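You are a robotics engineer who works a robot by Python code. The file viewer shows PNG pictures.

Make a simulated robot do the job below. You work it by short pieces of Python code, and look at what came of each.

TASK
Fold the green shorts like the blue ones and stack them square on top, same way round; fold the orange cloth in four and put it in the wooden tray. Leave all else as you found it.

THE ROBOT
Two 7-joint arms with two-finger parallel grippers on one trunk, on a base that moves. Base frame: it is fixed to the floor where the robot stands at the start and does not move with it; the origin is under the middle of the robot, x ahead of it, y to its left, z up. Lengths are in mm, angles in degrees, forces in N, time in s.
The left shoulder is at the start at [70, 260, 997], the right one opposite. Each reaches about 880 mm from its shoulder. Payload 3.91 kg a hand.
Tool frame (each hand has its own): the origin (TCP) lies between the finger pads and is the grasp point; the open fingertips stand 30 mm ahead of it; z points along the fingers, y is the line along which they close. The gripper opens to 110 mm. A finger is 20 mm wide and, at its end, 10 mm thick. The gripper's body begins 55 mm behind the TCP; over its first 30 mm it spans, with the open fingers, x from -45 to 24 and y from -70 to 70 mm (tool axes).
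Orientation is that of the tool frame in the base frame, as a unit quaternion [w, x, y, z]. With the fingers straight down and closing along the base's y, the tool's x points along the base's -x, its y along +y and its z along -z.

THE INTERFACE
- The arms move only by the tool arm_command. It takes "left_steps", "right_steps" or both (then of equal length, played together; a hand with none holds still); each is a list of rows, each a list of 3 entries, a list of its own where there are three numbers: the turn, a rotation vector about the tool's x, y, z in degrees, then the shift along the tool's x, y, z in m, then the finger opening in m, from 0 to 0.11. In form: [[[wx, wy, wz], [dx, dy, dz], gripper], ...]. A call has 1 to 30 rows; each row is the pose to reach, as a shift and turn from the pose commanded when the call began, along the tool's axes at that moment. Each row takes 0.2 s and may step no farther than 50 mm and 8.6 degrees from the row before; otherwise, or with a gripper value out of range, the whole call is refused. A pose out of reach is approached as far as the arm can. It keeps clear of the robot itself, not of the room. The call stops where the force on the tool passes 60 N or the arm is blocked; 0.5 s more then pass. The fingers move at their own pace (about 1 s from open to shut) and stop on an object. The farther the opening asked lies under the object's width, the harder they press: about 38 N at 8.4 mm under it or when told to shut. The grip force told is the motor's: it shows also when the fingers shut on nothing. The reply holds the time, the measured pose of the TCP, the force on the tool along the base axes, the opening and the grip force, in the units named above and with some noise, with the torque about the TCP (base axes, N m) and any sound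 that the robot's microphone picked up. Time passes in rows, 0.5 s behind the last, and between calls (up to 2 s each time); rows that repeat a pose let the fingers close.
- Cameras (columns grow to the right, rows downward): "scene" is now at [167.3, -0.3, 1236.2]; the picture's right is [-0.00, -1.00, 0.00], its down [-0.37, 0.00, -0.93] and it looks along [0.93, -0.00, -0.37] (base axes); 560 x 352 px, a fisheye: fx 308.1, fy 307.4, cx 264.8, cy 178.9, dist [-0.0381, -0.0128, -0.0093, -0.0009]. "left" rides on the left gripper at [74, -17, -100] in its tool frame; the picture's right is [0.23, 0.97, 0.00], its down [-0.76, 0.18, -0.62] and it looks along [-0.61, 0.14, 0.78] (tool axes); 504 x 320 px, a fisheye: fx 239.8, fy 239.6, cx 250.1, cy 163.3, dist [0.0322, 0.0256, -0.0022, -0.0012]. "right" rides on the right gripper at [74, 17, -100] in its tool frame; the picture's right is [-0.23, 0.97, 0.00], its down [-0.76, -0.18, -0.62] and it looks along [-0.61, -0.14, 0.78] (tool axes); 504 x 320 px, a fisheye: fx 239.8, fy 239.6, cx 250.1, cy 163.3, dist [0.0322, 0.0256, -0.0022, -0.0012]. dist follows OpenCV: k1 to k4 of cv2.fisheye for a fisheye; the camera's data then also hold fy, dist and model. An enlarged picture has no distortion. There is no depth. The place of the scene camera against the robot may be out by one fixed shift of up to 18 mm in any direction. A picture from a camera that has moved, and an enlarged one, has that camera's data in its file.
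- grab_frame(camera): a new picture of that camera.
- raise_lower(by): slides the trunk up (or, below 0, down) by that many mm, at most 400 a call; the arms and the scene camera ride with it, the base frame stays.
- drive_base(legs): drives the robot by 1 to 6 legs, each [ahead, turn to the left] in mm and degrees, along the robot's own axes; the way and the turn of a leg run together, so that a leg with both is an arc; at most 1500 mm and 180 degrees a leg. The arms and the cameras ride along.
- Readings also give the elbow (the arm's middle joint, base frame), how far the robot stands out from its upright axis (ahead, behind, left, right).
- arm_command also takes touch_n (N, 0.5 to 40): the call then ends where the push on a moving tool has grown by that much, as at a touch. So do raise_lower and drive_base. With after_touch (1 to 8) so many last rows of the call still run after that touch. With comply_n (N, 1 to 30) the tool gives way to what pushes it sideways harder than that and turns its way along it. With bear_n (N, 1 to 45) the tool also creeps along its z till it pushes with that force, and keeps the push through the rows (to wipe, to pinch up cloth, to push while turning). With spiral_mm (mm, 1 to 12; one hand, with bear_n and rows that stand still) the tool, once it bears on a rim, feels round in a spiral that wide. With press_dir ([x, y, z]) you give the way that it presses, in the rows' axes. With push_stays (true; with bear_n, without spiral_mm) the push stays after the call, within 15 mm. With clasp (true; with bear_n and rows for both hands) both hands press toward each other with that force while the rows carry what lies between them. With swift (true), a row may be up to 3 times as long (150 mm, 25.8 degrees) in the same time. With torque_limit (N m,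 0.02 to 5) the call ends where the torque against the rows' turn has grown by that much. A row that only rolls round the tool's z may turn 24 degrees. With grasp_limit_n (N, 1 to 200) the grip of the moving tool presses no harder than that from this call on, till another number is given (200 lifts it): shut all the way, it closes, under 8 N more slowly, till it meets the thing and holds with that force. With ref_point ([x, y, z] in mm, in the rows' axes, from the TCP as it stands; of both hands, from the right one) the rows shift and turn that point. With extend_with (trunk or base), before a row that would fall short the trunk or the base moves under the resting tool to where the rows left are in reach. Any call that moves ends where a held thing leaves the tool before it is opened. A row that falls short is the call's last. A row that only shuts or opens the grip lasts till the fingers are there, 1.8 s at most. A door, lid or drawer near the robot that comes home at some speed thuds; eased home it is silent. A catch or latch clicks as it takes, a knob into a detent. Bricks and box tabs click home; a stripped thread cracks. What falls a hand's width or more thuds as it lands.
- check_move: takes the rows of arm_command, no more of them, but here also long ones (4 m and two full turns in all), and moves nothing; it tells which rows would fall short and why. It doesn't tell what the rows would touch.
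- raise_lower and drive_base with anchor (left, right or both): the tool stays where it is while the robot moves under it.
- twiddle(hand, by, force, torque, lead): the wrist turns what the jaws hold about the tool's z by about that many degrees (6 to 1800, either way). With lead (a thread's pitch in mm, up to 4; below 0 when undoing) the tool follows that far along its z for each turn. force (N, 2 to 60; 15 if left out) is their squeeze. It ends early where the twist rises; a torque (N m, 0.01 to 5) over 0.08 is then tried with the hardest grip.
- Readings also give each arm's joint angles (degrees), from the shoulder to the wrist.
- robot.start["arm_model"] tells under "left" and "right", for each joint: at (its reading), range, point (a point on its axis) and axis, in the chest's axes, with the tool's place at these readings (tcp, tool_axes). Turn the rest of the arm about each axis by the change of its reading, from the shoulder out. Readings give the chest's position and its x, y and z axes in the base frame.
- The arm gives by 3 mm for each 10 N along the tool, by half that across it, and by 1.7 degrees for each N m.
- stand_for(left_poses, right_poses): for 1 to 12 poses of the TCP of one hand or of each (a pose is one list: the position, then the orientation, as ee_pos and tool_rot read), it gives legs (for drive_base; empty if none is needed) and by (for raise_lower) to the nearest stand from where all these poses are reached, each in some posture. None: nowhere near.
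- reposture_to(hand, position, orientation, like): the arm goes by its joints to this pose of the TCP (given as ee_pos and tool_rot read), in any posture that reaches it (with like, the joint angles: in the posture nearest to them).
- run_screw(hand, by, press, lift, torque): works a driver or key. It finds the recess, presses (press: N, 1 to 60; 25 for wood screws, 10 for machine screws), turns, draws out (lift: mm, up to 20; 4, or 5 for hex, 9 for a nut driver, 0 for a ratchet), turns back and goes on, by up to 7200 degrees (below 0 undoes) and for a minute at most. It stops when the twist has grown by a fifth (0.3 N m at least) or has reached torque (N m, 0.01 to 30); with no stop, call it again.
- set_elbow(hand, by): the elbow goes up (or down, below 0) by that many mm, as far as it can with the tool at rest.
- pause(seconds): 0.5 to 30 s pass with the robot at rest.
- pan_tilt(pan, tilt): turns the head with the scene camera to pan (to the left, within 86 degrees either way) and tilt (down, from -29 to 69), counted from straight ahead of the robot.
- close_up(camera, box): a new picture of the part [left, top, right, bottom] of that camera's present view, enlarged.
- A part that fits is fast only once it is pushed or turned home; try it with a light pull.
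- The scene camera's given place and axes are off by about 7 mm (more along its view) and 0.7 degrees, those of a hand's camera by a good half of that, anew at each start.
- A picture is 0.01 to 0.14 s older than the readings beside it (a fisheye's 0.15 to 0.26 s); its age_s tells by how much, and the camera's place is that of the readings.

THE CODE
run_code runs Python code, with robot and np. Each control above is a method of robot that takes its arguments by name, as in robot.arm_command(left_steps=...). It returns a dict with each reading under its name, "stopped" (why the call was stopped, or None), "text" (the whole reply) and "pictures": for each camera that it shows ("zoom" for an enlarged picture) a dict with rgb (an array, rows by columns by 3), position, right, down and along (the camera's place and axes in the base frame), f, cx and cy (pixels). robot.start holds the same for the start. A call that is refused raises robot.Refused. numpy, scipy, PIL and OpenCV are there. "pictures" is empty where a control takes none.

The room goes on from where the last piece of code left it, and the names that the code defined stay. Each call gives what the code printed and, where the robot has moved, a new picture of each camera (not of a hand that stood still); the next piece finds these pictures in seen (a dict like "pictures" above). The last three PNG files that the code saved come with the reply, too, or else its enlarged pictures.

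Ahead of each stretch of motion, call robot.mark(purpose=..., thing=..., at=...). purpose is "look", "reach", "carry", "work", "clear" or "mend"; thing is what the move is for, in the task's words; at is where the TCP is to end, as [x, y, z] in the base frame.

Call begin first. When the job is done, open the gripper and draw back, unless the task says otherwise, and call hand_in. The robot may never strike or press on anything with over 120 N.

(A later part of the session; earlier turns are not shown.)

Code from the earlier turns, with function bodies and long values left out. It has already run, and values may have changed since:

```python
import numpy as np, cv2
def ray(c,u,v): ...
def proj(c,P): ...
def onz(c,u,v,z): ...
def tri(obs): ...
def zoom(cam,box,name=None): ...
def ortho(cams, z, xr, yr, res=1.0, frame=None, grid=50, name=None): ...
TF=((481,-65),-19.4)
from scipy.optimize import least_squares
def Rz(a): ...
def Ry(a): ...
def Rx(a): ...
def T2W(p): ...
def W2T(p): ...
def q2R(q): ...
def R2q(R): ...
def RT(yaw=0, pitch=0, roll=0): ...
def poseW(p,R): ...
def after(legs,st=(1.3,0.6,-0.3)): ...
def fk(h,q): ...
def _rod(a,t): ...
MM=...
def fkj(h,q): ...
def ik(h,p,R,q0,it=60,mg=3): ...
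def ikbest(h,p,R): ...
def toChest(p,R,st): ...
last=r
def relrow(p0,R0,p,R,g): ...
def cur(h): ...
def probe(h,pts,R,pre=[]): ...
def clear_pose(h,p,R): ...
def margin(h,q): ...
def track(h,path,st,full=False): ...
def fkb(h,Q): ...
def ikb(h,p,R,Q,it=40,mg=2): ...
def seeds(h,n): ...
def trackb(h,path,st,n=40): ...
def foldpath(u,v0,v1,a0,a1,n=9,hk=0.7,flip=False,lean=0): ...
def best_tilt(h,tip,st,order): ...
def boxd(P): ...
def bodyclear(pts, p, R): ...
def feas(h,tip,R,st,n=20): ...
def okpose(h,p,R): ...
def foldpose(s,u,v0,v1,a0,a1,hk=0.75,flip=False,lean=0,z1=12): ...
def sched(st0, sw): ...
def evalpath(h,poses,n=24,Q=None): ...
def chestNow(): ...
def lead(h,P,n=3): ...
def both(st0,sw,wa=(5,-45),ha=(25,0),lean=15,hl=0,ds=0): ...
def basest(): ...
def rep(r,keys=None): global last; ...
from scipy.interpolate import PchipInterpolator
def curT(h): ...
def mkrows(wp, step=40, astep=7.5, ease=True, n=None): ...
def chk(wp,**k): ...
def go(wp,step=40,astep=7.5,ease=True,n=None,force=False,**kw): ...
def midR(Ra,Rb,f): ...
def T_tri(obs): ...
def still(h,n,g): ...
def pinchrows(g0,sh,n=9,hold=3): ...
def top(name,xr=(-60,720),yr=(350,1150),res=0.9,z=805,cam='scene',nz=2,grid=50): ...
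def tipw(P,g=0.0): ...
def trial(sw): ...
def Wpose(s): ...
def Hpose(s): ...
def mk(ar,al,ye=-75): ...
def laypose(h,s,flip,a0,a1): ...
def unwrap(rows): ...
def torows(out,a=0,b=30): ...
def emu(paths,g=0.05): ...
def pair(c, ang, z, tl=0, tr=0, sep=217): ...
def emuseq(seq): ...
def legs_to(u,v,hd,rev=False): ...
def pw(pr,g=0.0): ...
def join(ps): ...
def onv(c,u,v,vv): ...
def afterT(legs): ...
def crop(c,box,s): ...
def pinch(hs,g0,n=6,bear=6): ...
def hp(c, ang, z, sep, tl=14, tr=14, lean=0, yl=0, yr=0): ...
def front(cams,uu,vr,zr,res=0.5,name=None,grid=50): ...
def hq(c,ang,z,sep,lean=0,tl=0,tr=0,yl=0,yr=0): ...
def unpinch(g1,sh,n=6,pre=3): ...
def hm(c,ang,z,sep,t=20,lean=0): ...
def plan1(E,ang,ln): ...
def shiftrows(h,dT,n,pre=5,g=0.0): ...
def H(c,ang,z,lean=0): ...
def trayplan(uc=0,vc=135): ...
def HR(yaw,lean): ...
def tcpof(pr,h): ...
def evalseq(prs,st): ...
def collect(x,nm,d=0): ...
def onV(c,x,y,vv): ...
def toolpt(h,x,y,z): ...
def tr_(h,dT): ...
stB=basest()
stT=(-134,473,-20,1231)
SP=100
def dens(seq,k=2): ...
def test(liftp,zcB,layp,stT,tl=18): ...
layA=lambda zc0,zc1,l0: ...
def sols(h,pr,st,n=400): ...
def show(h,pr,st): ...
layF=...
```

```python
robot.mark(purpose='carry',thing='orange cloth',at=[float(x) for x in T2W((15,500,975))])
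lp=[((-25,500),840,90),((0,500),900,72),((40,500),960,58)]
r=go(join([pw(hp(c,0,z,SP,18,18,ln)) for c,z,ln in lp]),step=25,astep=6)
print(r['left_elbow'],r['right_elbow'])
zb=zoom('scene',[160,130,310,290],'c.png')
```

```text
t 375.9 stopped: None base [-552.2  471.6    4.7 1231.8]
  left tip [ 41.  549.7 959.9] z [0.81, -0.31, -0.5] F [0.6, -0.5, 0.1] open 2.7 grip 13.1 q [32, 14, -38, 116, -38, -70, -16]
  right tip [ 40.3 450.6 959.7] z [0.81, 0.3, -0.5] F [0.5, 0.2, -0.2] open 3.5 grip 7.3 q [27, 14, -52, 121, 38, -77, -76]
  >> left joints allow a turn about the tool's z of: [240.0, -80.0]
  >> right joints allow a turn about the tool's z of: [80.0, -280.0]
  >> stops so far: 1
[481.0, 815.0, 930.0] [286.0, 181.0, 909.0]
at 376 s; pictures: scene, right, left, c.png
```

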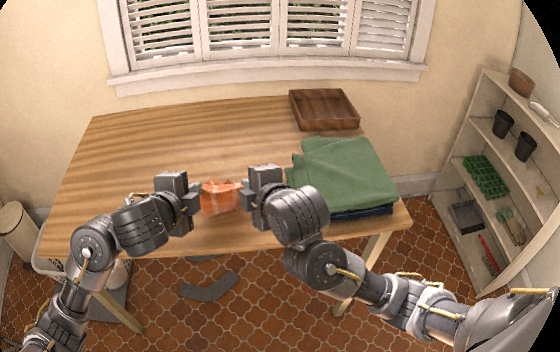

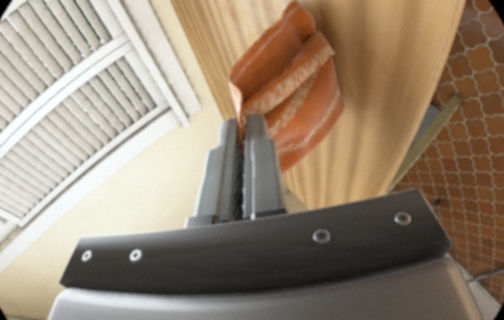

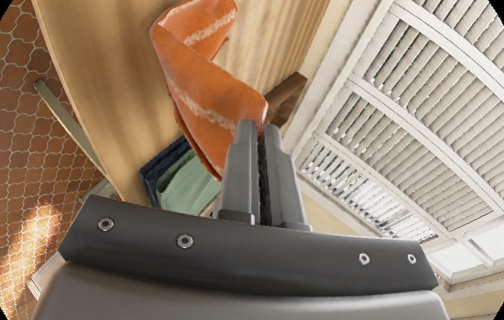

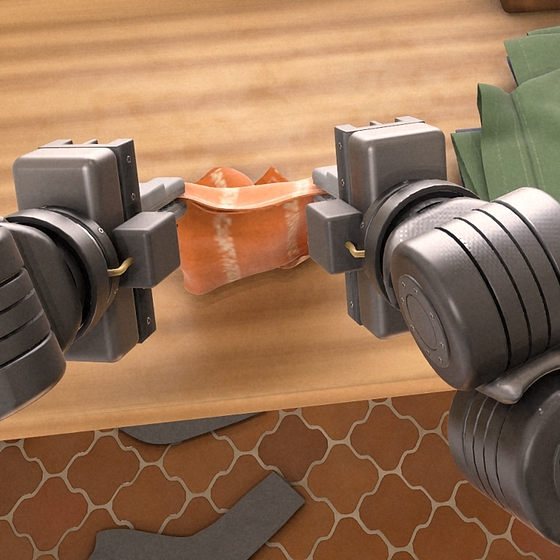

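```python
sB=basest()
pr=hp((40,500),0,960,SP,18,18,58)
print(last['right_joint angles'],toChest(W2T(last['right_elbow']),np.eye(3),sB)[0].round())
def manifold(h,pr,st,q0,n=40,stepdeg=6):
    p,R=toChest(*tcpof(pr,h),st);res={}
    m=MM[h]
    for sg in (1,-1):
        q,e,pts=ik(h,p,R,q0,60,mg=1);prev=None;L=[]
        for i in range(n):
            pp,RR,pts,ax=fkj(h,q);J=np.vstack([np.cross(ax,pp-pts).T/300,ax.T]);nv=np.linalg.svd(J)[2][-1]
            if prev is None: nv=nv*np.sign(nv[4])*sg
            elif nv@prev<0: nv=-nv
            prev=nv;q2=q+nv*stepdeg
            if margin(h,q2)<1:break
            q,e,pts=ik(h,p,R,q2,20,mg=1);L.append((q.copy(),pts[3].copy()))
        res[sg]=L
    return res
M=manifold('right',pr,sB,last['right_joint angles'],n=50,stepdeg=8)
for sg in M:
    print(sg)
    for q,e in M[sg][::2]:print('  ',q.round().astype(int).tolist(),e.round().astype(int).tolist())
```

```text
[27.3, 13.8, -51.8, 120.8, 38.3, -77.2, -76.1] [ 261. -327. -323.]
1
   [24, 9, -46, 120, 38, -77, -84] [241, -299, -337]
   [21, 4, -42, 120, 45, -76, -97] [229, -269, -344]
   [19, -1, -38, 120, 51, -75, -109] [216, -232, -349]
   [16, -8, -32, 120, 54, -73, -122] [200, -188, -349]
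   [14, -17, -25, 120, 54, -72, -133] [184, -140, -341]
-1
   [25, 13, -47, 121, 29, -77, -72] [249, -322, -329]
   [27, 16, -48, 121, 19, -77, -60] [256, -340, -321]
   [29, 18, -48, 121, 9, -77, -48] [264, -354, -312]
   [31, 20, -48, 121, -2, -77, -36] [273, -366, -302]
   [33, 21, -48, 121, -12, -77, -24] [284, -376, -291]
   [36, 23, -49, 121, -23, -77, -12] [296, -385, -278]
   [39, 24, -51, 121, -32, -77, 0] [311, -392, -262]
   [44, 25, -55, 120, -40, -76, 12] [328, -398, -242]
   [50, 26, -60, 120, -47, -75, 24] [347, -404, -216]
   [56, 27, -68, 120, -52, -74, 36] [367, -408, -185]
   [64, 28, -77, 120, -54, -73, 46] [386, -409, -149]
   [71, 27, -87, 120, -54, -72, 56] [403, -405, -110]
   [79, 26, -97, 120, -53, -70, 64] [418, -395, -68]
   [87, 23, -108, 120, -50, -69, 72] [429, -379, -26]
   [95, 19, -118, 120, -47, -68, 80] [437, -355, 15]
   [101, 13, -128, 120, -43, -66, 88] [440, -322, 55]
   [107, 6, -138, 120, -38, -65, 96] [438, -282, 91]
at 376 s; pictures: none, as the robot has not moved
```

```python
robot.mark(purpose='carry',thing='orange cloth',at=[float(x) for x in T2W((16,441,975))])
r=robot.set_elbow(hand='right',by=220);rep(r);print(r['right_elbow'])
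stB=basest()
lp=[((90,497),1060,62),((130,492),1130,68),((150,490),1190,70)]
print(test(lp,1231,layF,stT))
```

```text
t 378.8 stopped: None base [-552.2  471.6    4.7 1231.6]
  left tip [ 41.  549.2 959.9] z [0.81, -0.31, -0.5] F [0.4, -0.4, 0.1] open 2.7 grip 12.9 q [32, 14, -38, 116, -38, -70, -16]
  right tip [ 40.2 450.4 960.4] z [0.81, 0.3, -0.5] F [0.3, 0.0, 0.3] open 3.5 grip 8.0 q [65, 27, -78, 120, -58, -74, 52]
  >> right hand out of reach, approached as far as the arm can: row 1
  >> stops so far: 1
[395.0, 74.0, 1089.0]
every row is in reach
at 379 s; pictures: scene
```

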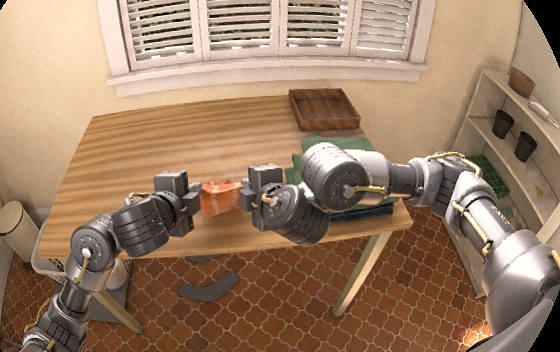

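```python
robot.mark(purpose='carry',thing='orange cloth',at=[float(x) for x in T2W((100,420,1205))])
lp=[((90,495),2,1060,62),((120,475),11,1145,68),((124,430),22,1195,70)]
r=go(join([pw(hp(c,a,z,SP,18,18,ln)) for c,a,z,ln in lp]),step=25,astep=6)
zb=zoom('scene',[170,40,330,250],'c.png')
```

```text
t 382.7 stopped: None base [-552.2  471.6    4.7 1229.1]
  left tip [ 105.2  476.1 1195. ] z [0.94, 0.05, -0.33] F [0.5, -0.4, 0.2] open 2.7 grip 12.3 q [67, -3, -54, 102, -18, -101, -12]
  right tip [ 143.4  382.7 1194.6] z [0.71, 0.62, -0.32] F [0.0, 0.3, -0.2] open 3.5 grip 7.9 q [79, 44, -57, 109, -47, -25, 16]
  >> left joints allow a turn about the tool's z of: [190.0, -240.0]
  >> right joints allow a turn about the tool's z of: [160.0, -190.0]
  >> stops so far: 1
at 384 s; pictures: scene, right, left, c.png
```

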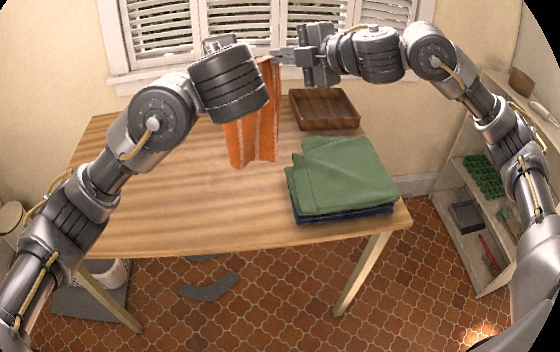

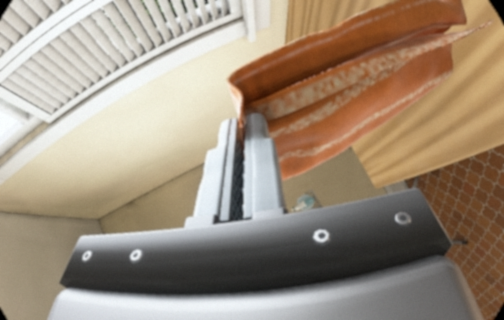

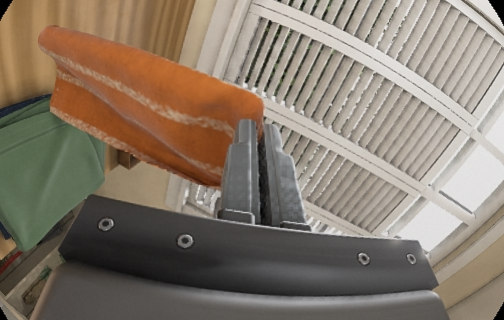

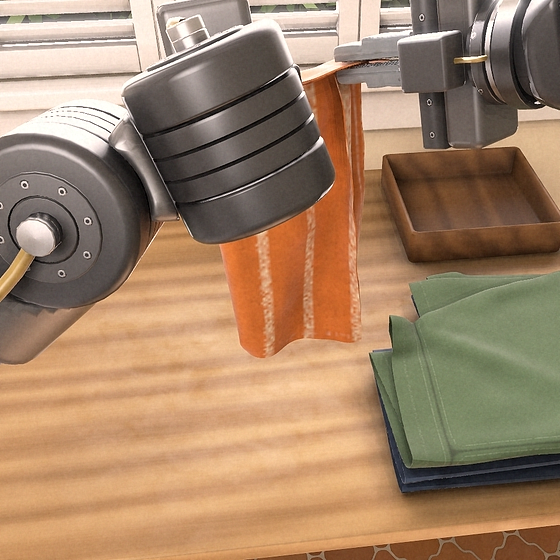

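```python
zr=zoom('right',[220,0,504,190],'a.png')
zl=zoom('left',[20,10,280,200],'b.png')
zb=zoom('scene',[215,115,295,185],'c.png')
```

```text
at 385 s; pictures: a.png, b.png, c.png
```

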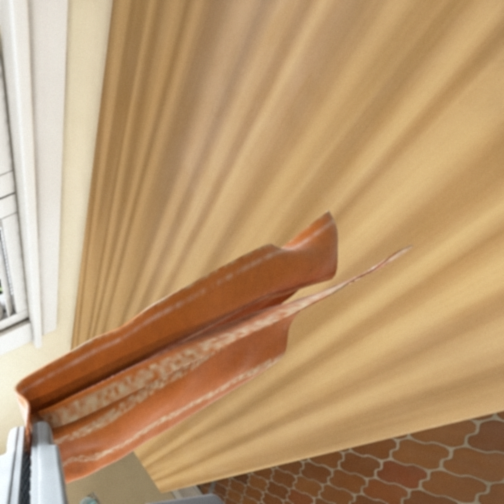

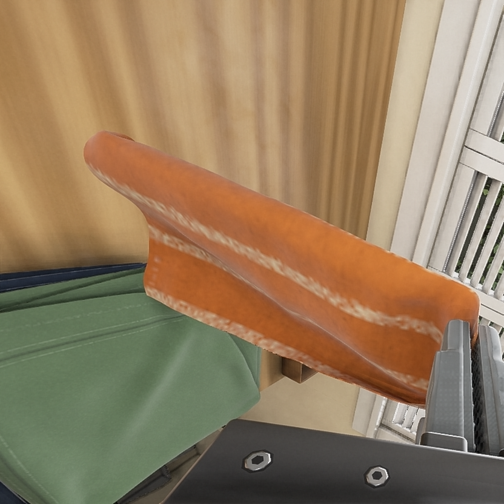

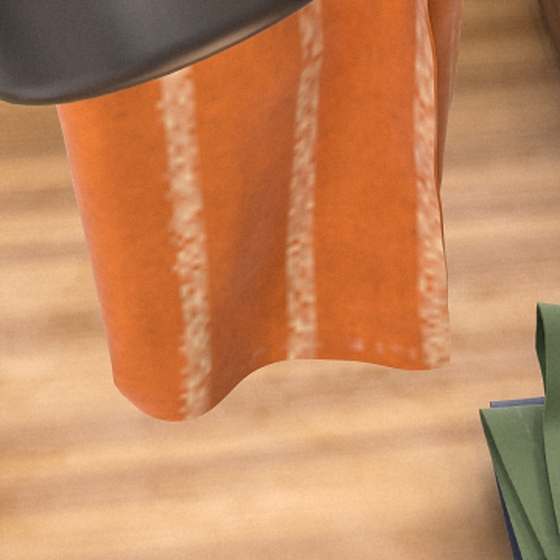

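```python
def inH(P,ang=22):
    c=(curT('left')[0]+curT('right')[0])/2;return (Rz(-ang)@(np.array(P)-c)).round(0)
for nm,obs in (('inner corner',[(zr,408,248),(zb,450,366),(zl,146,293)]),('s2 end',[(zb,300,358),(zl,150,232)]),('s1 end',[(zb,192,419),(zl,90,168)]),('s1 end r',[(zb,192,419),(zr,280,358)]),('s2 end r',[(zb,300,358),(zr,290,318)])):
    P,e=T_tri(obs);print(nm,P,inH(P),e)
o=W2T(zr['position']);print('cam',inH(o))
for p in [(18,388),(160,300),(272,245),(330,212),(337,275),(295,292)]:
    d=Rz(-TF[1])@ray(zr,*p)
    print(p,[inH(o+d*(z-o[2])/d[2]).tolist() for z in ((1185,1175) if p[0]<50 else (1060,1030) if p[0]<200 else (950,930,915))])
```

```text
inner corner [137.1 360.6 931.1] [ -14.  -69. -264.] [1.1 4.  3.9]
s2 end [144.5 413.7 936.8] [  13.  -22. -258.] [2.6 2.6]
s1 end [121.1 453.7 934.3] [   6.   24. -260.] [2.6 2.6]
s1 end r [127.2 450.1 928.5] [  10.   18. -266.] [2.2 2.2]
s2 end r [147.4 413.3 938.8] [  15.  -24. -256.] [2. 2.]
cam [-101. -160.   18.]
(18, 388) [[66.0, -44.0, -10.0], [126.0, -2.0, -20.0]]
(160, 300) [[51.0, -71.0, -135.0], [81.0, -53.0, -165.0]]
(272, 245) [[55.0, -70.0, -245.0], [67.0, -63.0, -265.0], [76.0, -58.0, -280.0]]
(330, 212) [[29.0, -88.0, -245.0], [39.0, -83.0, -265.0], [46.0, -79.0, -280.0]]
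(337, 275) [[2.0, -59.0, -245.0], [10.0, -51.0, -265.0], [16.0, -45.0, -280.0]]
(295, 292) [[20.0, -45.0, -245.0], [30.0, -36.0, -265.0], [37.0, -30.0, -280.0]]
at 385 s; pictures: none, as the robot has not moved
```

```python
sc=seen['scene']
print('shelf foot',W2T(onz(sc,432,200,0)),W2T(onz(sc,478,298,0)))
P,e=T_tri([(zb,116,384),(zl,105,131)]);print('crease corner',inH(P),e)
print(afterT([[418,-9],[0,-15.7]]))
def ZP(u,z,ln,a=0,v=137,tl=18,sp=100): return hp((u,v),a,z,sp,tl,tl,ln)
for l0 in (55,45,38):
    seq=[ZP(450,1190,70),ZP(445,1130,(70+l0)/2-4),ZP(440,1085,l0),ZP(490,1055,l0),ZP(560,1010,48),ZP(615,960,50),ZP(618,932,45),ZP(570,912,35),ZP(510,865,25),ZP(480,822,20)]
    print(l0,emuseq([(p,stT) for p in seq]))
```

```text
shelf foot [ 669.7 -828.6    0. ] [-112.2 -821.7    0. ]
crease corner [  19.   45. -245.] [2.9 2.9]
(array([-134.6,  473. ]), -19.99999999999998)
55 left hand would fall short: row 1, 2, 9 (row 1: the arm would meet the robot's body; short by 23.0 mm and 3.0
45 left hand would fall short: row 1, 2, 9 (row 1: the arm would meet the robot's body; short by 23.0 mm and 3.0
38 left hand would fall short: row 1, 2, 9 (row 1: the arm would meet the robot's body; short by 23.0 mm and 3.0
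at 385 s; pictures: scene
```

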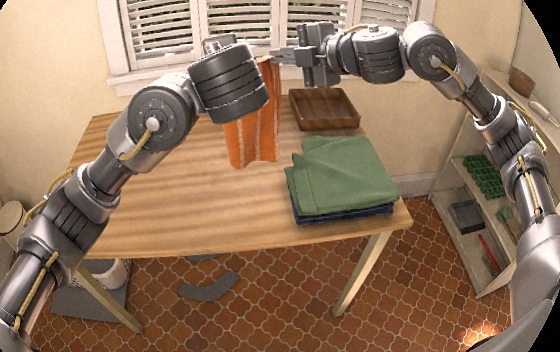

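```python
for s_ in [(-134,440,-17,1231),(-134,410,-14,1231),(-134,410,-18,1231),(-140,385,-12,1231),(-120,420,-15,1231)]:
  for l0 in (42,):
    seq=[ZP(450,1190,70),ZP(445,1130,(70+l0)/2-4),ZP(440,1085,l0),ZP(490,1055,l0),ZP(560,1010,48),ZP(615,960,50),ZP(618,932,45),ZP(570,912,35),ZP(510,865,25),ZP(480,822,20)]
    print(s_,round(np.hypot(s_[0]-53,s_[1]-58)),toChest(np.array([450,137,1190.]),np.eye(3),s_)[0].round(),emuseq([(p,s_) for p in seq]))
print(toChest((curT('left')[0]+curT('right')[0])/2,np.eye(3),basest())[0])
```

```text
(-134, 440, -17, 1231) 425 [ 647. -119.  -41.] left hand would fall short: row 1, 2, 9 (row 1: the arm would meet the robot's body; short by 31.0 mm and 0.0
(-134, 410, -14, 1231) 399 [ 633. -124.  -41.] left hand would fall short: row 1, 9 (row 1: the arm would meet the robot's body; short by 10.0 mm and 1.0
(-134, 410, -18, 1231) 399 [640. -79. -41.] left hand would fall short: row 1, 2, 3, 4 (row 1: the arm would meet the robot's body; short by 35.0 mm and 1.0
(-140, 385, -12, 1231) 380 [ 629. -120.  -41.] left hand would fall short: row 9 (row 9: the arm would meet the robot's body; short by 59.0 mm and 8.0
(-120, 420, -15, 1231) 401 [ 624. -126.  -41.] left hand would fall short: row 1, 2, 3, 9 (row 1: the arm would meet the robot's body; short by 33.0 mm and 1.0
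[670.7 -97.4 -34.3]
at 385 s; pictures: scene
```

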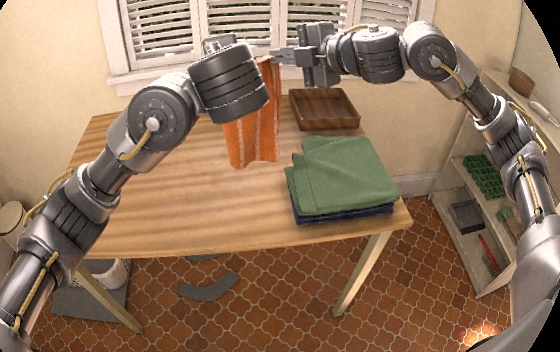

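```python
def densify(keys,n):
    K=np.array(keys,float);d=np.r_[0,np.cumsum(np.hypot(np.diff(K[:,0]),np.diff(K[:,1]))+1e-6)];s=np.linspace(0,d[-1],n)
    return PchipInterpolator(d,K)(s)
keys=[(450,1190,70),(445,1130,54),(440,1085,44),(490,1055,44),(560,1010,48),(615,960,50),(618,932,45),(570,912,35),(510,865,25),(480,822,20)]
for s_ in [(-134,473,-20,1231),(-134,440,-17,1231),(-134,410,-14,1231),(-140,385,-12,1231),(-134,440,-20,1231)]:
    for tl in (18,22):
        print(s_,tl,emuseq([(ZP(*k_,tl=tl),s_) for k_ in densify(keys,28)]))
```

```text
(-134, 473, -20, 1231) 18 left hand would fall short: row 1, 2, 26 (row 1: the arm would meet the robot's body; short by 23.0 mm and 3.0
(-134, 473, -20, 1231) 22 every row is in reach
(-134, 440, -17, 1231) 18 left hand would fall short: row 1, 2, 24 (row 1: the arm would meet the robot's body; short by 31.0 mm and 0.0
(-134, 440, -17, 1231) 22 every row is in reach
(-134, 410, -14, 1231) 18 left hand would fall short: row 1, 2, 23 (row 1: the arm would meet the robot's body; short by 10.0 mm and 1.0
(-134, 410, -14, 1231) 22 every row is in reach
(-140, 385, -12, 1231) 18 left hand would fall short: row 24 (row 24: the arm would meet the robot's body; short by 18.0 mm and 2.0
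(-140, 385, -12, 1231) 22 every row is in reach
(-134, 440, -20, 1231) 18 left hand would fall short: row 1, 2, 3, 4, 5, 6, 7, 8, 9 (row 1: the arm would meet the robot's body; short by 22.0 mm and 3.0
(-134, 440, -20, 1231) 22 left hand would fall short: row 1, 24 (row 1: the arm would meet the robot's body; short by 23.0 mm and 2.0
at 385 s; pictures: scene
```

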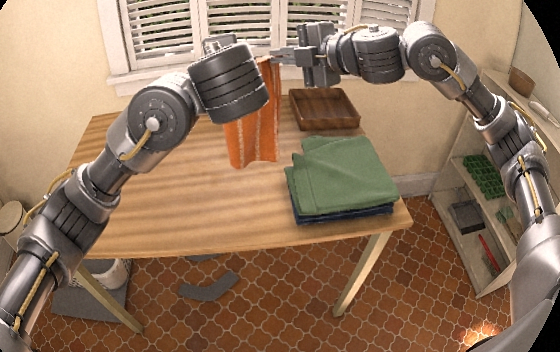

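```python
def f_(x):
    (uv,h)=afterT([[x[0],x[1]],[x[2],x[3]]]);return [uv[0]+142,uv[1]-387,(h+12)*5,(x[0]-110)*0.1]
x=least_squares(f_,[110,-20,310,4]).x;legs=[[float(x[0]),float(x[1])],[float(x[2]),float(x[3])]];print(legs,afterT(legs))
robot.mark(purpose='carry',thing='orange cloth',at=[float(x) for x in T2W((468,150,1205))])
r=robot.drive_base(legs=legs);rep(r)
zb=zoom('scene',[200,40,400,260],'c.png')
```

```text
[[110.0, -20.345500871612064], [310.29673400033744, 3.6455008716121684]] (array([-142.,  387.]), -11.999999999999975)
t 388.3 stopped: None base [-136.3  381.2  -12.8 1229.3]
  left tip [ 490.3  184.6 1193.9] z [0.91, -0.24, -0.33] F [0.3, -0.3, -0.2] open 2.7 grip 12.7 q [67, -3, -54, 102, -18, -101, -12]
  right tip [ 498.9   84.4 1193.3] z [0.87, 0.37, -0.33] F [0.4, -0.3, -0.1] open 3.5 grip 7.8 q [79, 44, -57, 109, -47, -25, 16]
  >> stops so far: 1
at 389 s; pictures: scene, right, left, c.png
```

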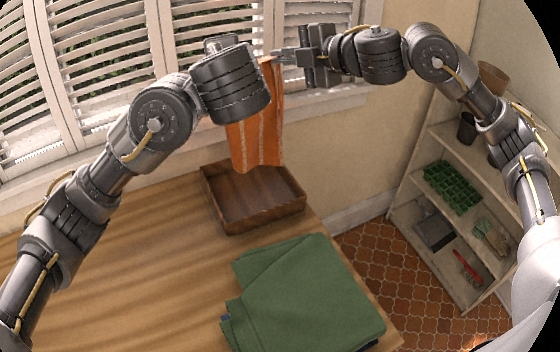

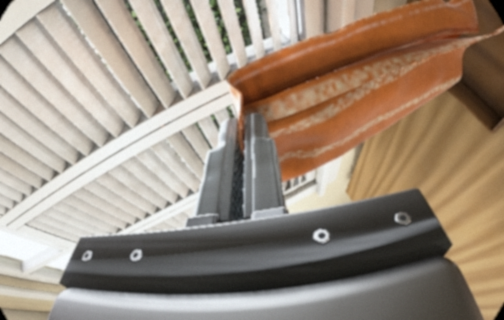

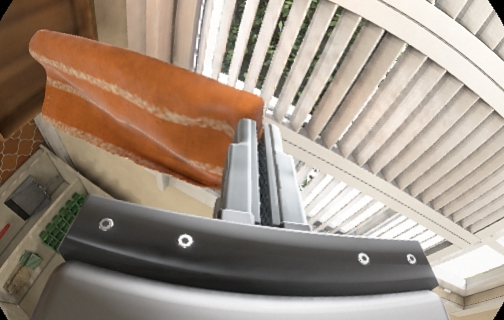

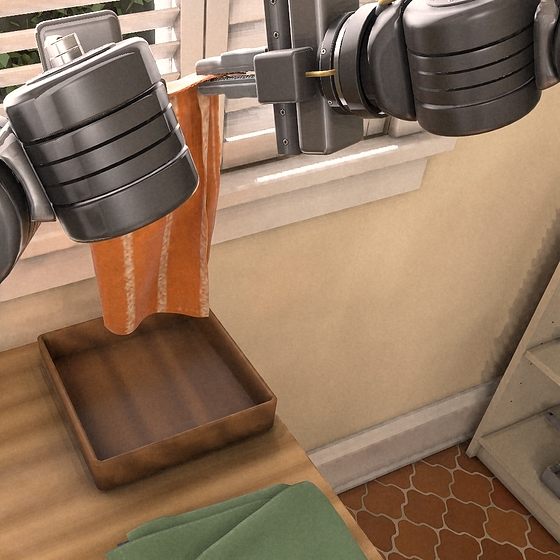

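```python
zt=zoom('scene',[192,150,314,245],'a.png')
ortho([seen['scene'],zt],857,(380,680),(-20,280),0.4,frame=TF,grid=20,name='b.png')
ortho([seen['scene'],zt],800,(380,680),(-20,280),0.4,frame=TF,grid=20,name='c.png');
```

```text
at 392 s; pictures: a.png, b.png, c.png
```

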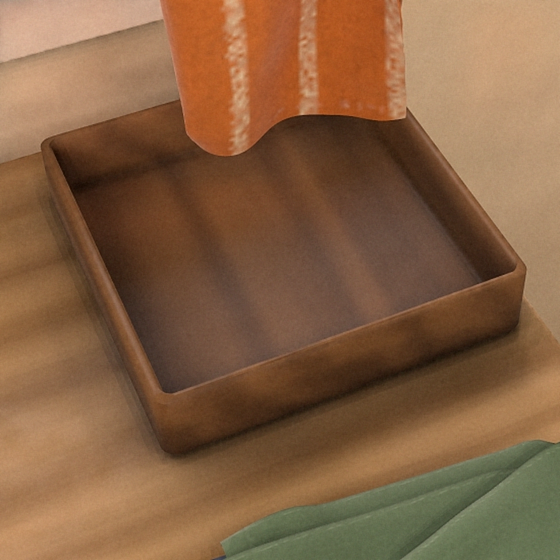

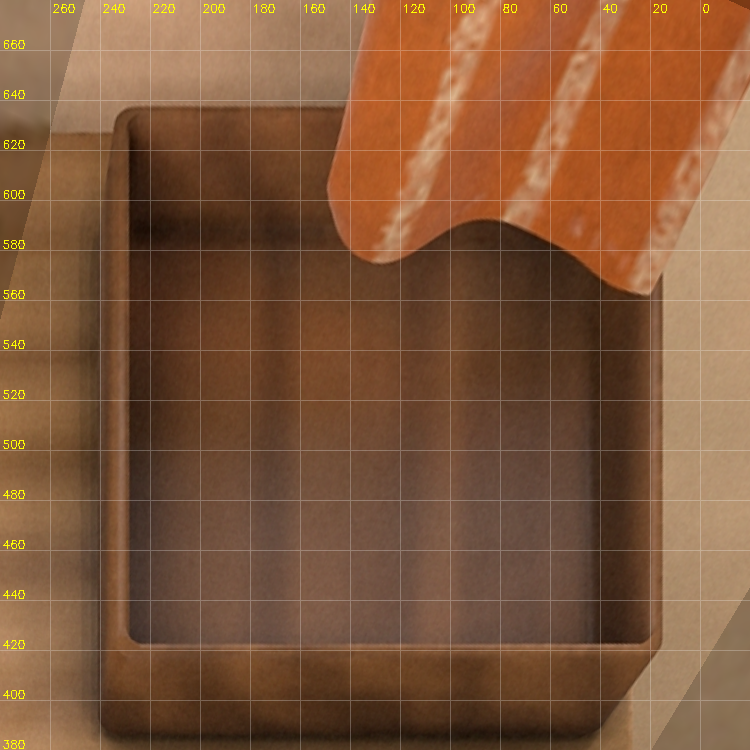

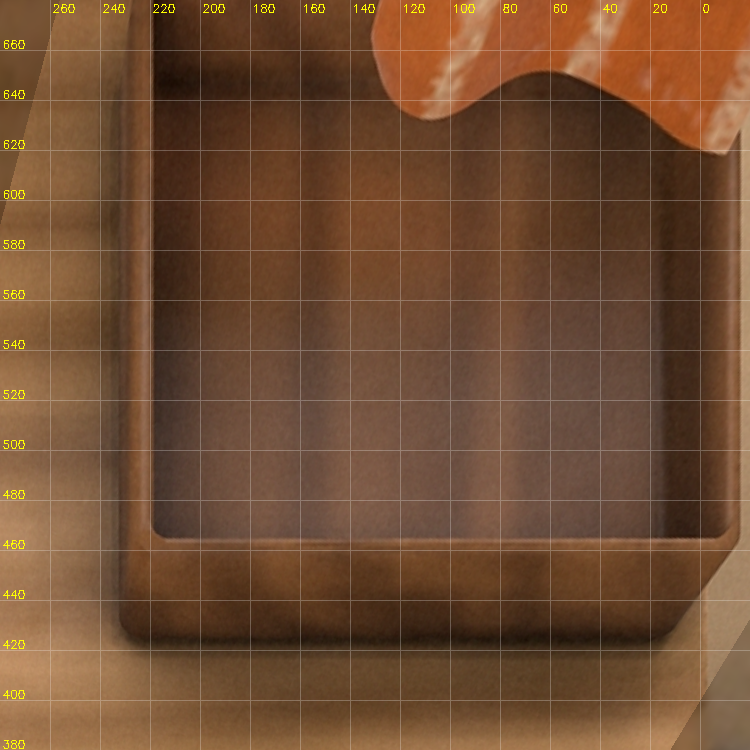

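```python
def ZP(u,z,ln,a=0,v=131,tl=20,sp=101): return hp((u,v),a,z,sp,tl,tl,ln)
s_=basest()
keys=[(470,1160,58),(455,1110,44),(445,1085,42),(490,1055,44),(560,1010,48),(615,960,50),(618,932,45),(570,912,35),(510,865,25),(480,822,20)]
print(emuseq([(ZP(*k_),s_) for k_ in densify(keys,28)]))
robot.mark(purpose='carry',thing='orange cloth',at=[float(x) for x in T2W((432,131,1130))])
r=go(join([pw(ZP(472,1160,57,a=1)),pw(ZP(454,1112,42,a=-3))]),step=16,astep=4)
zb=zoom('scene',[192,130,314,245],'c.png')
```

```text
left hand would fall short: row 26 (row 26: the arm would meet the robot's body; short by 6.0 mm and 1.0
t 395.5 stopped: None base [-136.4  381.2  -12.8 1228. ]
  left tip [ 455.8  181.2 1112.7] z [0.61, -0.37, -0.7] F [0.4, -0.4, 0.5] open 2.7 grip 12.9 q [52, -13, -39, 101, 17, -108, -58]
  right tip [ 449.6   80.8 1112.5] z [0.65, 0.31, -0.7] F [0.2, 0.2, 0.7] open 3.5 grip 7.2 q [88, 41, -65, 107, -71, -15, 44]
  >> left joints allow a turn about the tool's z of: [70.0, -10.0]
  >> right joints allow a turn about the tool's z of: [130.0, -220.0]
  >> stops so far: 1
at 396 s; pictures: scene, right, left, c.png
```

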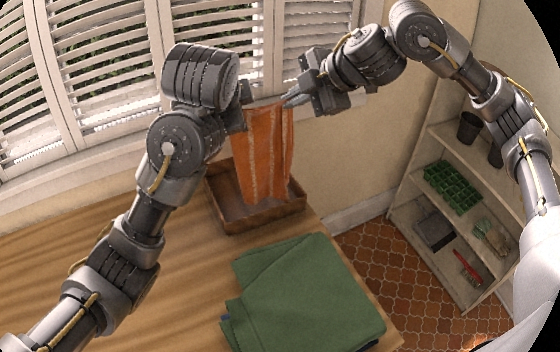

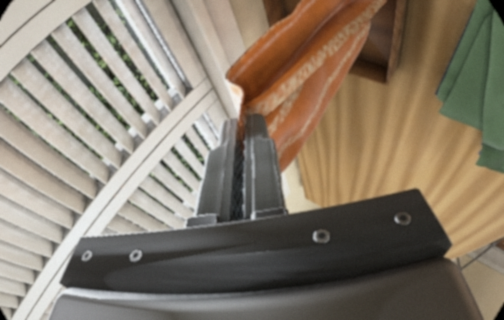

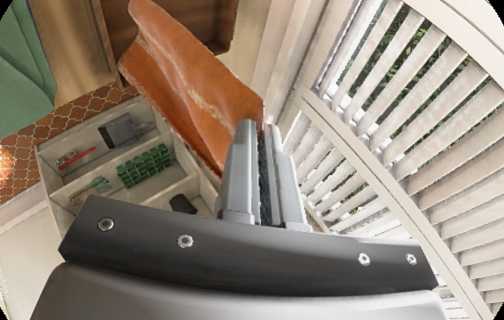

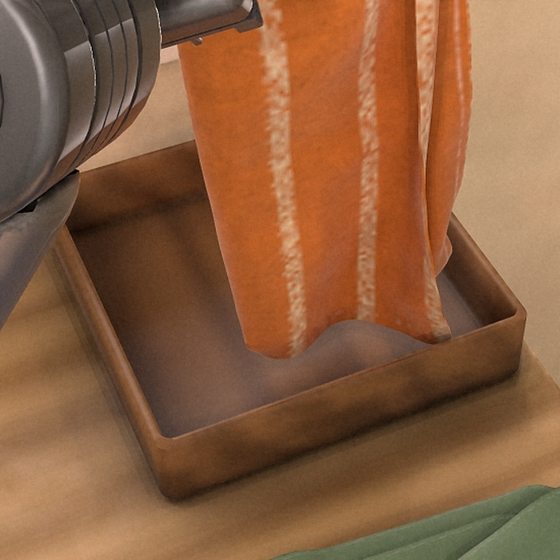

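```python
zb=zoom('scene',[232,165,308,220],'c.png')
zl=zoom('left',[95,0,215,110],'a.png')
zr=zoom('right',[260,0,420,110],'b.png')
```

```text
at 396 s; pictures: c.png, a.png, b.png
```

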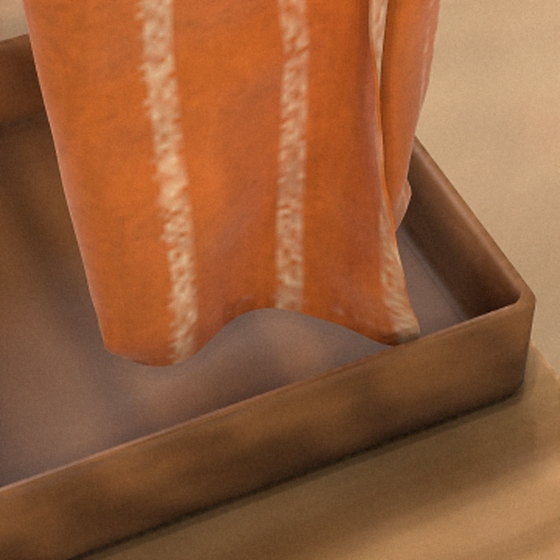

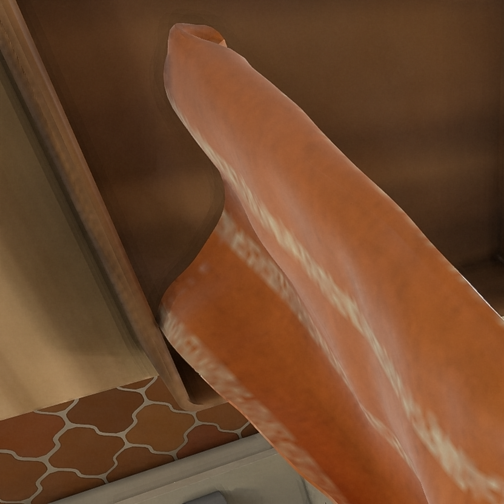

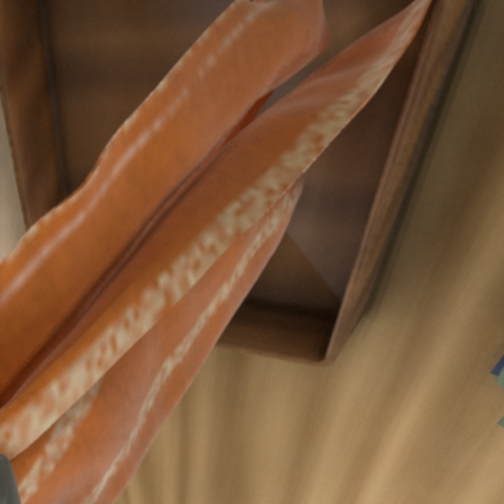

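```python
for nm,obs in (('inner corner',[(zb,418,335),(zl,162,325),(zr,432,-3)]),('crease',[(zb,107,350),(zl,175,25)]),('s1',[(zb,180,362),(zl,172,105)]),('s2',[(zb,288,310),(zl,222,220)]),('outer kink',[(zb,410,190),(zr,236,3)])):
    print(nm,T_tri(obs))
for p in [(327,35),(275,90)]: print(p,[W2T(onz(zr,*p,z)).round().tolist() for z in (850,835)])
print('rim R',[W2T(onz(zr,*p,855)).round().tolist() for p in [(432,10),(326,355),(225,345)]])
print('rim L',[W2T(onz(zl,*p,855)).round().tolist() for p in [(20,10),(195,400)]])
```

```text
inner corner (array([424.7,  64.6, 853.8]), array([2.8, 2.4, 0.6]))
crease (array([467.1, 167.6, 851.1]), array([2.4, 2.4]))
s1 (array([460.4, 141. , 839.9]), array([1., 1.]))
s2 (array([466.9,  94.9, 838.8]), array([2., 2.]))
outer kink (array([477.2,  46.9, 883.7]), array([9., 9.]))
(327, 35) [[459.0, 75.0, 850.0], [464.0, 80.0, 835.0]]
(275, 90) [[477.0, 93.0, 850.0], [482.0, 99.0, 835.0]]
rim R [[423.0, 68.0, 855.0], [421.0, 222.0, 855.0], [482.0, 229.0, 855.0]]
rim L [[422.0, 178.0, 855.0], [425.0, 26.0, 855.0]]
at 396 s; pictures: none, as the robot has not moved
```

```python
robot.mark(purpose='work',thing='orange cloth',at=[float(x) for x in T2W((572,136,985))])
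keys=[(442,1094,41,-3),(442,1081,41,-3),(468,1065,42,-2),(492,1050,43,-1),(532,1021,45,0),(592,968,48,0)]
r=go(join([pw(ZP(u,z,ln,a=a,v=136)) for u,z,ln,a in keys]),step=16,astep=4)
zb=zoom('scene',[192,130,314,245],'c.png')
```

```text
t 400.3 stopped: None base [-136.4  381.2  -12.8 1230.3]
  left tip [591.4 186.1 967.5] z [0.69, -0.35, -0.63] F [0.3, -0.6, -0.4] open 2.7 grip 12.7 q [44, -12, -30, 75, 12, -70, -64]
  right tip [592.   86.  967.9] z [0.69, 0.35, -0.63] F [0.2, 0.1, 0.0] open 3.5 grip 7.6 q [74, 27, -71, 70, -43, -12, 4]
  >> left joints allow a turn about the tool's z of: [270.0, -20.0]
  >> right joints allow a turn about the tool's z of: [270.0, -220.0]
  >> stops so far: 1
at 400 s; pictures: scene, right, left, c.png
```

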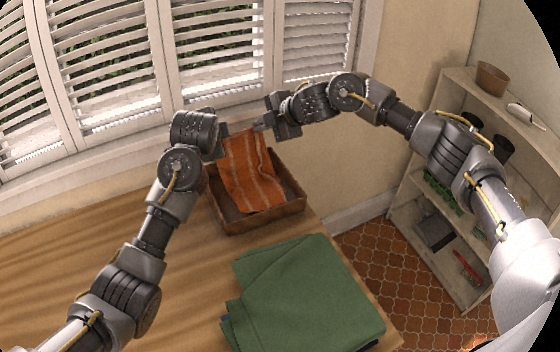

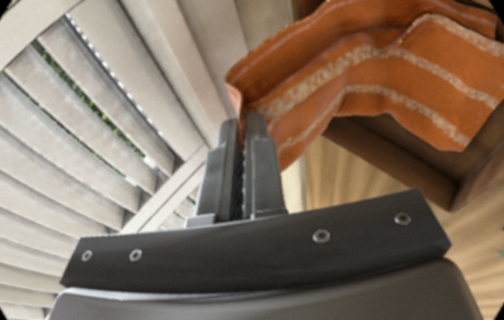

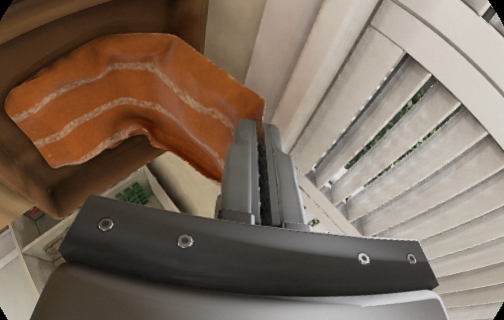

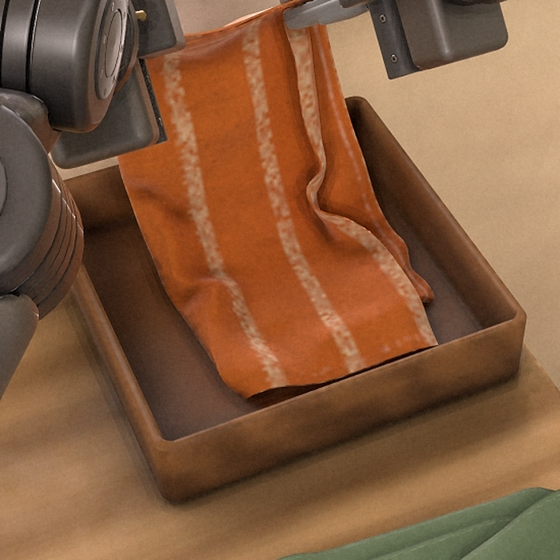

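```python
zb=zoom('scene',[215,135,305,222],'c.png')
zr=zoom('right',[300,0,504,165],'a.png')
zl=zoom('left',[0,20,200,190],'b.png')
```

```text
at 400 s; pictures: c.png, a.png, b.png
```

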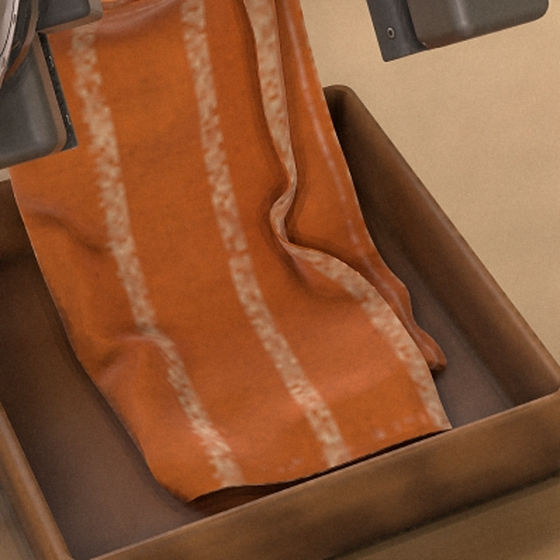

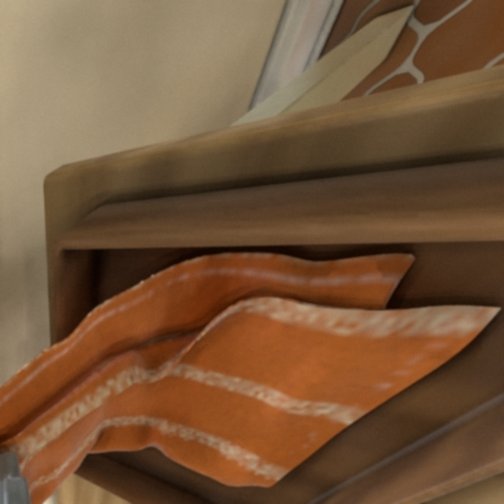

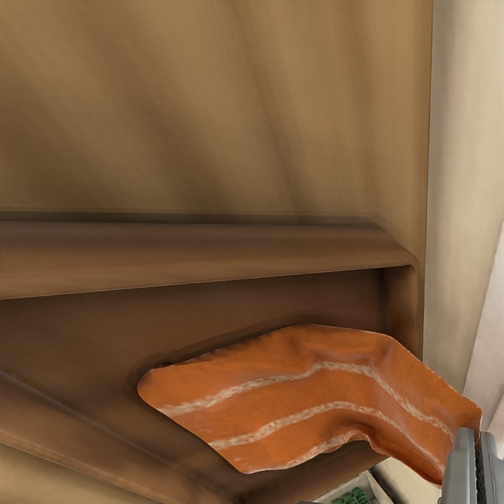

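```python
for nm,obs in (('inner corner',[(zb,452,428),(zl,244,473),(zr,500,307)]),('outer corner',[(zb,446,368),(zr,414,256)]),('crease',[(zb,186,502),(zl,138,388)]),('s1',[(zb,230,487),(zl,162,412),(zr,278,478)]),('s2',[(zb,338,465),(zl,210,445),(zr,358,418)]),('inner kink',[(zb,285,238),(zr,245,302),(zl,365,437)]),('outer edge',[(zb,408,288),(zr,300,257)])):
    print(nm,T_tri(obs))
ortho([zr],812,(400,640),(0,240),0.4,frame=TF,grid=20,name='a.png')
ortho([zl],812,(400,640),(0,240),0.4,frame=TF,grid=20,name='b.png');
```

```text
inner corner (array([451.4,  53.9, 812. ]), array([4.4, 4.8, 0.8]))
outer corner (array([485.9,  37.8, 814.6]), array([0.2, 0.2]))
crease (array([456.1, 173.1, 823.8]), array([1.7, 1.7]))
s1 (array([454. , 155.4, 825.9]), array([2.4, 2.3, 0.3]))
s2 (array([452.3, 106.6, 815.1]), array([3.1, 2.9, 1.1]))
inner kink (array([554.3,  65.5, 836.8]), array([17.9, 28.5, 13.3]))
outer edge (array([521.9,  35.9, 829. ]), array([2.7, 2.7]))
at 400 s; pictures: a.png, b.png
```

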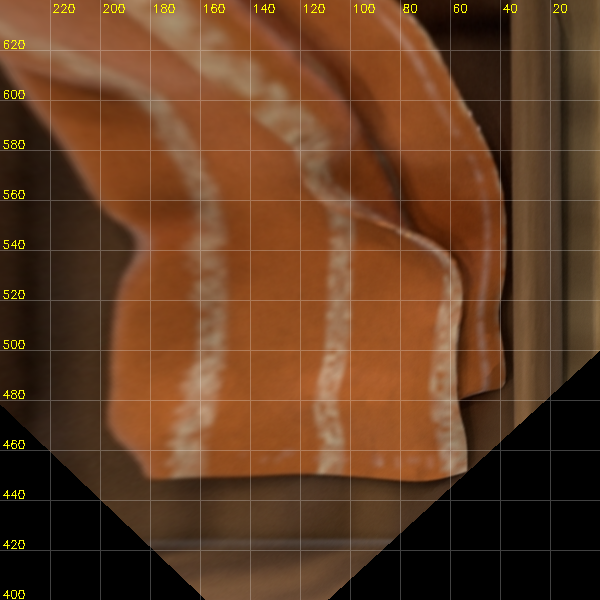

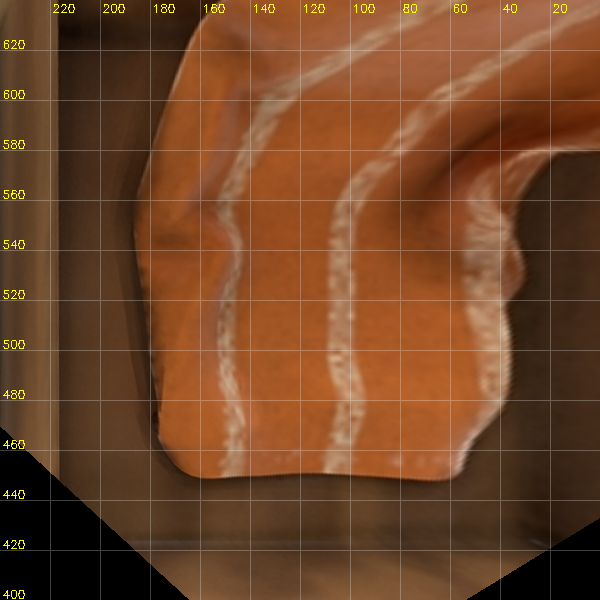

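```python
zr2=zoom('right',[215,0,420,165],'a.png')
zb2=zoom('scene',[250,112,305,212],'b.png')
print(W2T(zr['position']),W2T(zb['position']))
def dense(pl,n=200):
    pl=np.array(pl,float);d=np.r_[0,np.cumsum(np.linalg.norm(np.diff(pl,axis=0),axis=1))];s=np.linspace(0,d[-1],n)
    return np.c_[np.interp(s,d,pl[:,0]),np.interp(s,d,pl[:,1])]
def match(cA,plA,cB,plB):
    B=dense(plB);out=[]
    for a in plA:
        rs=[T_tri([(cA,*a),(cB,*b)]) for b in B[::2]];i=int(np.argmin([e[0] for P,e in rs]));out.append(rs[i][0]);print(a,B[::2][i].round(),rs[i])
    out=np.array(out);print('len',np.linalg.norm(np.diff(out,axis=0),axis=1).sum().round())
match(zr,[(414,256),(360,257),(300,257),(240,252),(170,268),(90,312),(50,350),(0,385)],zb,[(446,368),(435,340),(412,315),(408,288),(378,255),(360,205),(340,140),(310,50),(300,0)])
```

```text
[ 509.2  -28.5 1021. ] [   2.2  325.4 1425.4]
(414, 256) [446. 368.] (array([485.9,  37.8, 814.6]), array([0.2, 0.2]))
(360, 257) [433. 338.] (array([500.9,  36.7, 818.8]), array([0.4, 0.4]))
(300, 257) [411. 310.] (array([520.6,  37.3, 818.2]), array([0.1, 0.1]))
(240, 252) [393. 272.] (array([544.6,  34.7, 820.2]), array([0.4, 0.4]))
(170, 268) [364. 215.] (array([571.4,  37. , 833.6]), array([0.4, 0.4]))
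(90, 312) [333. 119.] (array([593.9,  42.3, 876.1]), array([0.2, 0.2]))
(50, 350) [314.  61.] (array([600. ,  48.9, 906.5]), array([0., 0.]))
(0, 385) [300.   2.] (array([607.9,  52.5, 938.3]), array([3.2, 3.2]))
len 203.0
at 400 s; pictures: a.png, b.png
```

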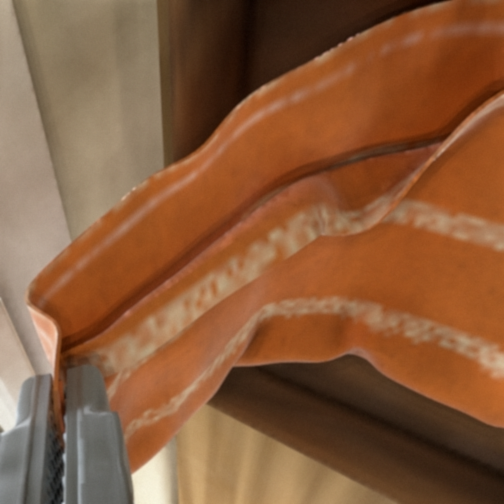

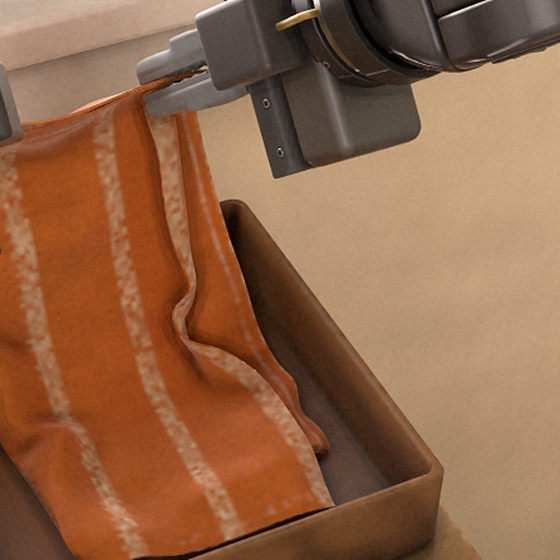

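```python
s_=basest()
keys=[(540,1030,48),(470,1110,55),(430,1150,60),(370,1140,58),(375,1095,50),(430,1067,46),(500,1050,45),(555,1015,46),(590,977,48),(615,952,50),(635,942,52)]
print(emuseq([(ZP(*k_,v=138),s_) for k_ in densify(keys,29)]))
robot.mark(purpose='mend',thing='orange cloth',at=[float(x) for x in T2W((415,138,1163))])
r=go(join([pw(ZP(u,z,ln,v=138)) for u,z,ln in [(545,1030,49),(480,1105,55),(440,1150,60)]]),step=24,astep=4)
zb=zoom('scene',[215,120,315,222],'c.png')
zr=zoom('right',[300,0,504,165],'a.png')
```

```text
every row is in reach
t 403.4 stopped: None base [-136.4  381.2  -12.8 1229.1]
  left tip [ 440.5  187.6 1150.2] z [0.81, -0.34, -0.47] F [0.1, -0.5, -0.4] open 2.7 grip 13.0 q [65, -1, -64, 110, 24, -106, -42]
  right tip [ 439.9   88.7 1149.5] z [0.82, 0.34, -0.47] F [0.0, 0.1, 0.1] open 3.5 grip 7.9 q [82, 47, -62, 119, -57, -26, 34]
  >> left joints allow a turn about the tool's z of: [150.0, 0.0]
  >> right joints allow a turn about the tool's z of: [140.0, -210.0]
  >> stops so far: 1
at 405 s; pictures: scene, right, left, c.png, a.png
```

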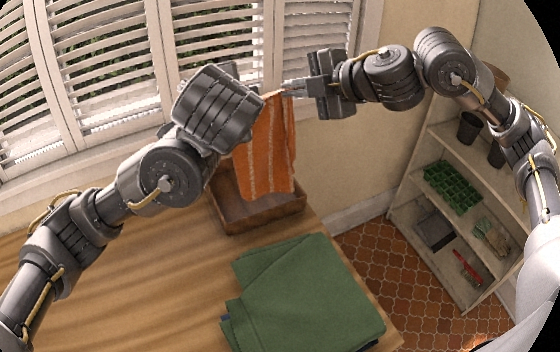

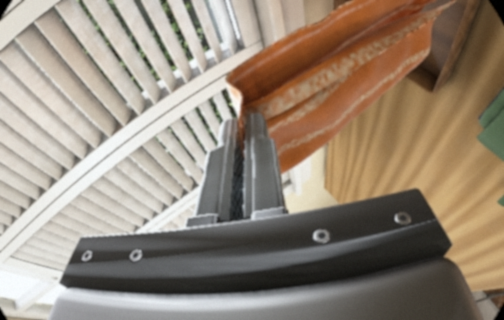

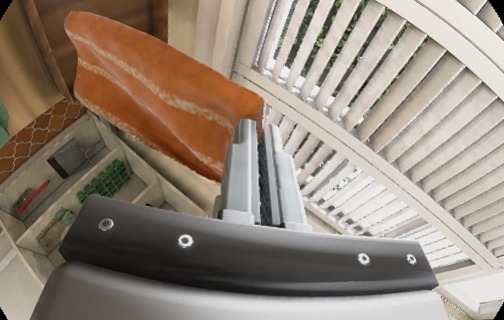

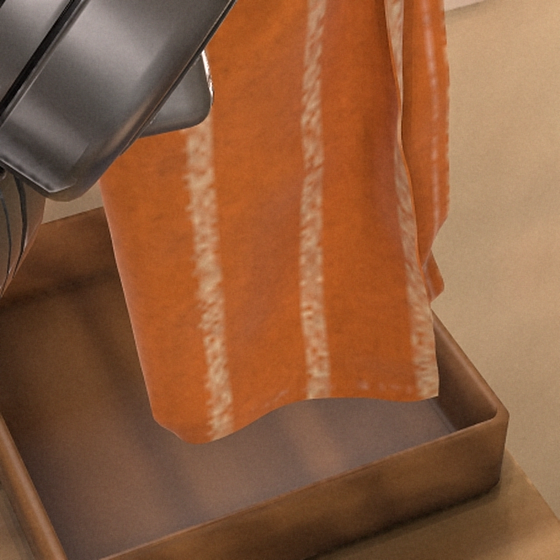

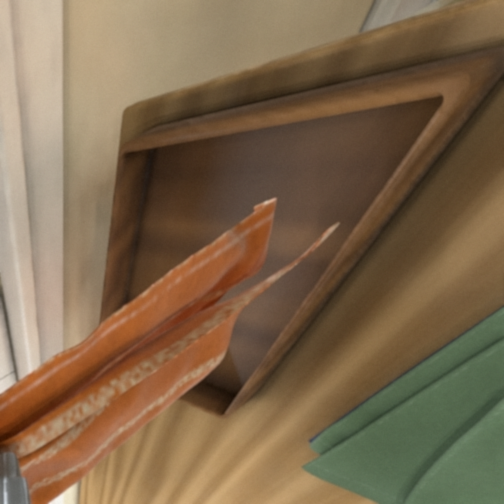

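```python
print('outer',T_tri([(zr,275,199),(zb,443,290)]),'inner',T_tri([(zr,338,224),(zb,438,397)]))
match(zr,[(275,199),(235,225),(160,275),(100,320),(0,395)],zb,[(443,290),(432,255),(447,215),(449,140),(445,0)])
zr3=zoom('right',[365,0,445,50],'a.png')
zb3=zoom('scene',[275,150,315,200],'b.png')
zl3=zoom('left',[50,0,190,130],'c.png')
```

```text
outer (array([452.3,  38.3, 918.4]), array([0.1, 0.1])) inner (array([421.9,  55.9, 887.5]), array([1.1, 1.1]))
(275, 199) [443. 290.] (array([452.3,  38.3, 918.4]), array([0.1, 0.1]))
(235, 225) [439. 237.] (array([455.3,  41. , 948.5]), array([0., 0.]))
(160, 275) [448. 117.] (array([ 454. ,   42.4, 1014.6]), array([0.1, 0.1]))
(100, 320) [446.  25.] (array([ 454.4,   47.1, 1059.7]), array([0., 0.]))
(0, 395) [445.   1.] (array([ 442. ,   59.3, 1111.5]), array([25., 25.]))
len 196.0
at 405 s; pictures: a.png, b.png, c.png
```

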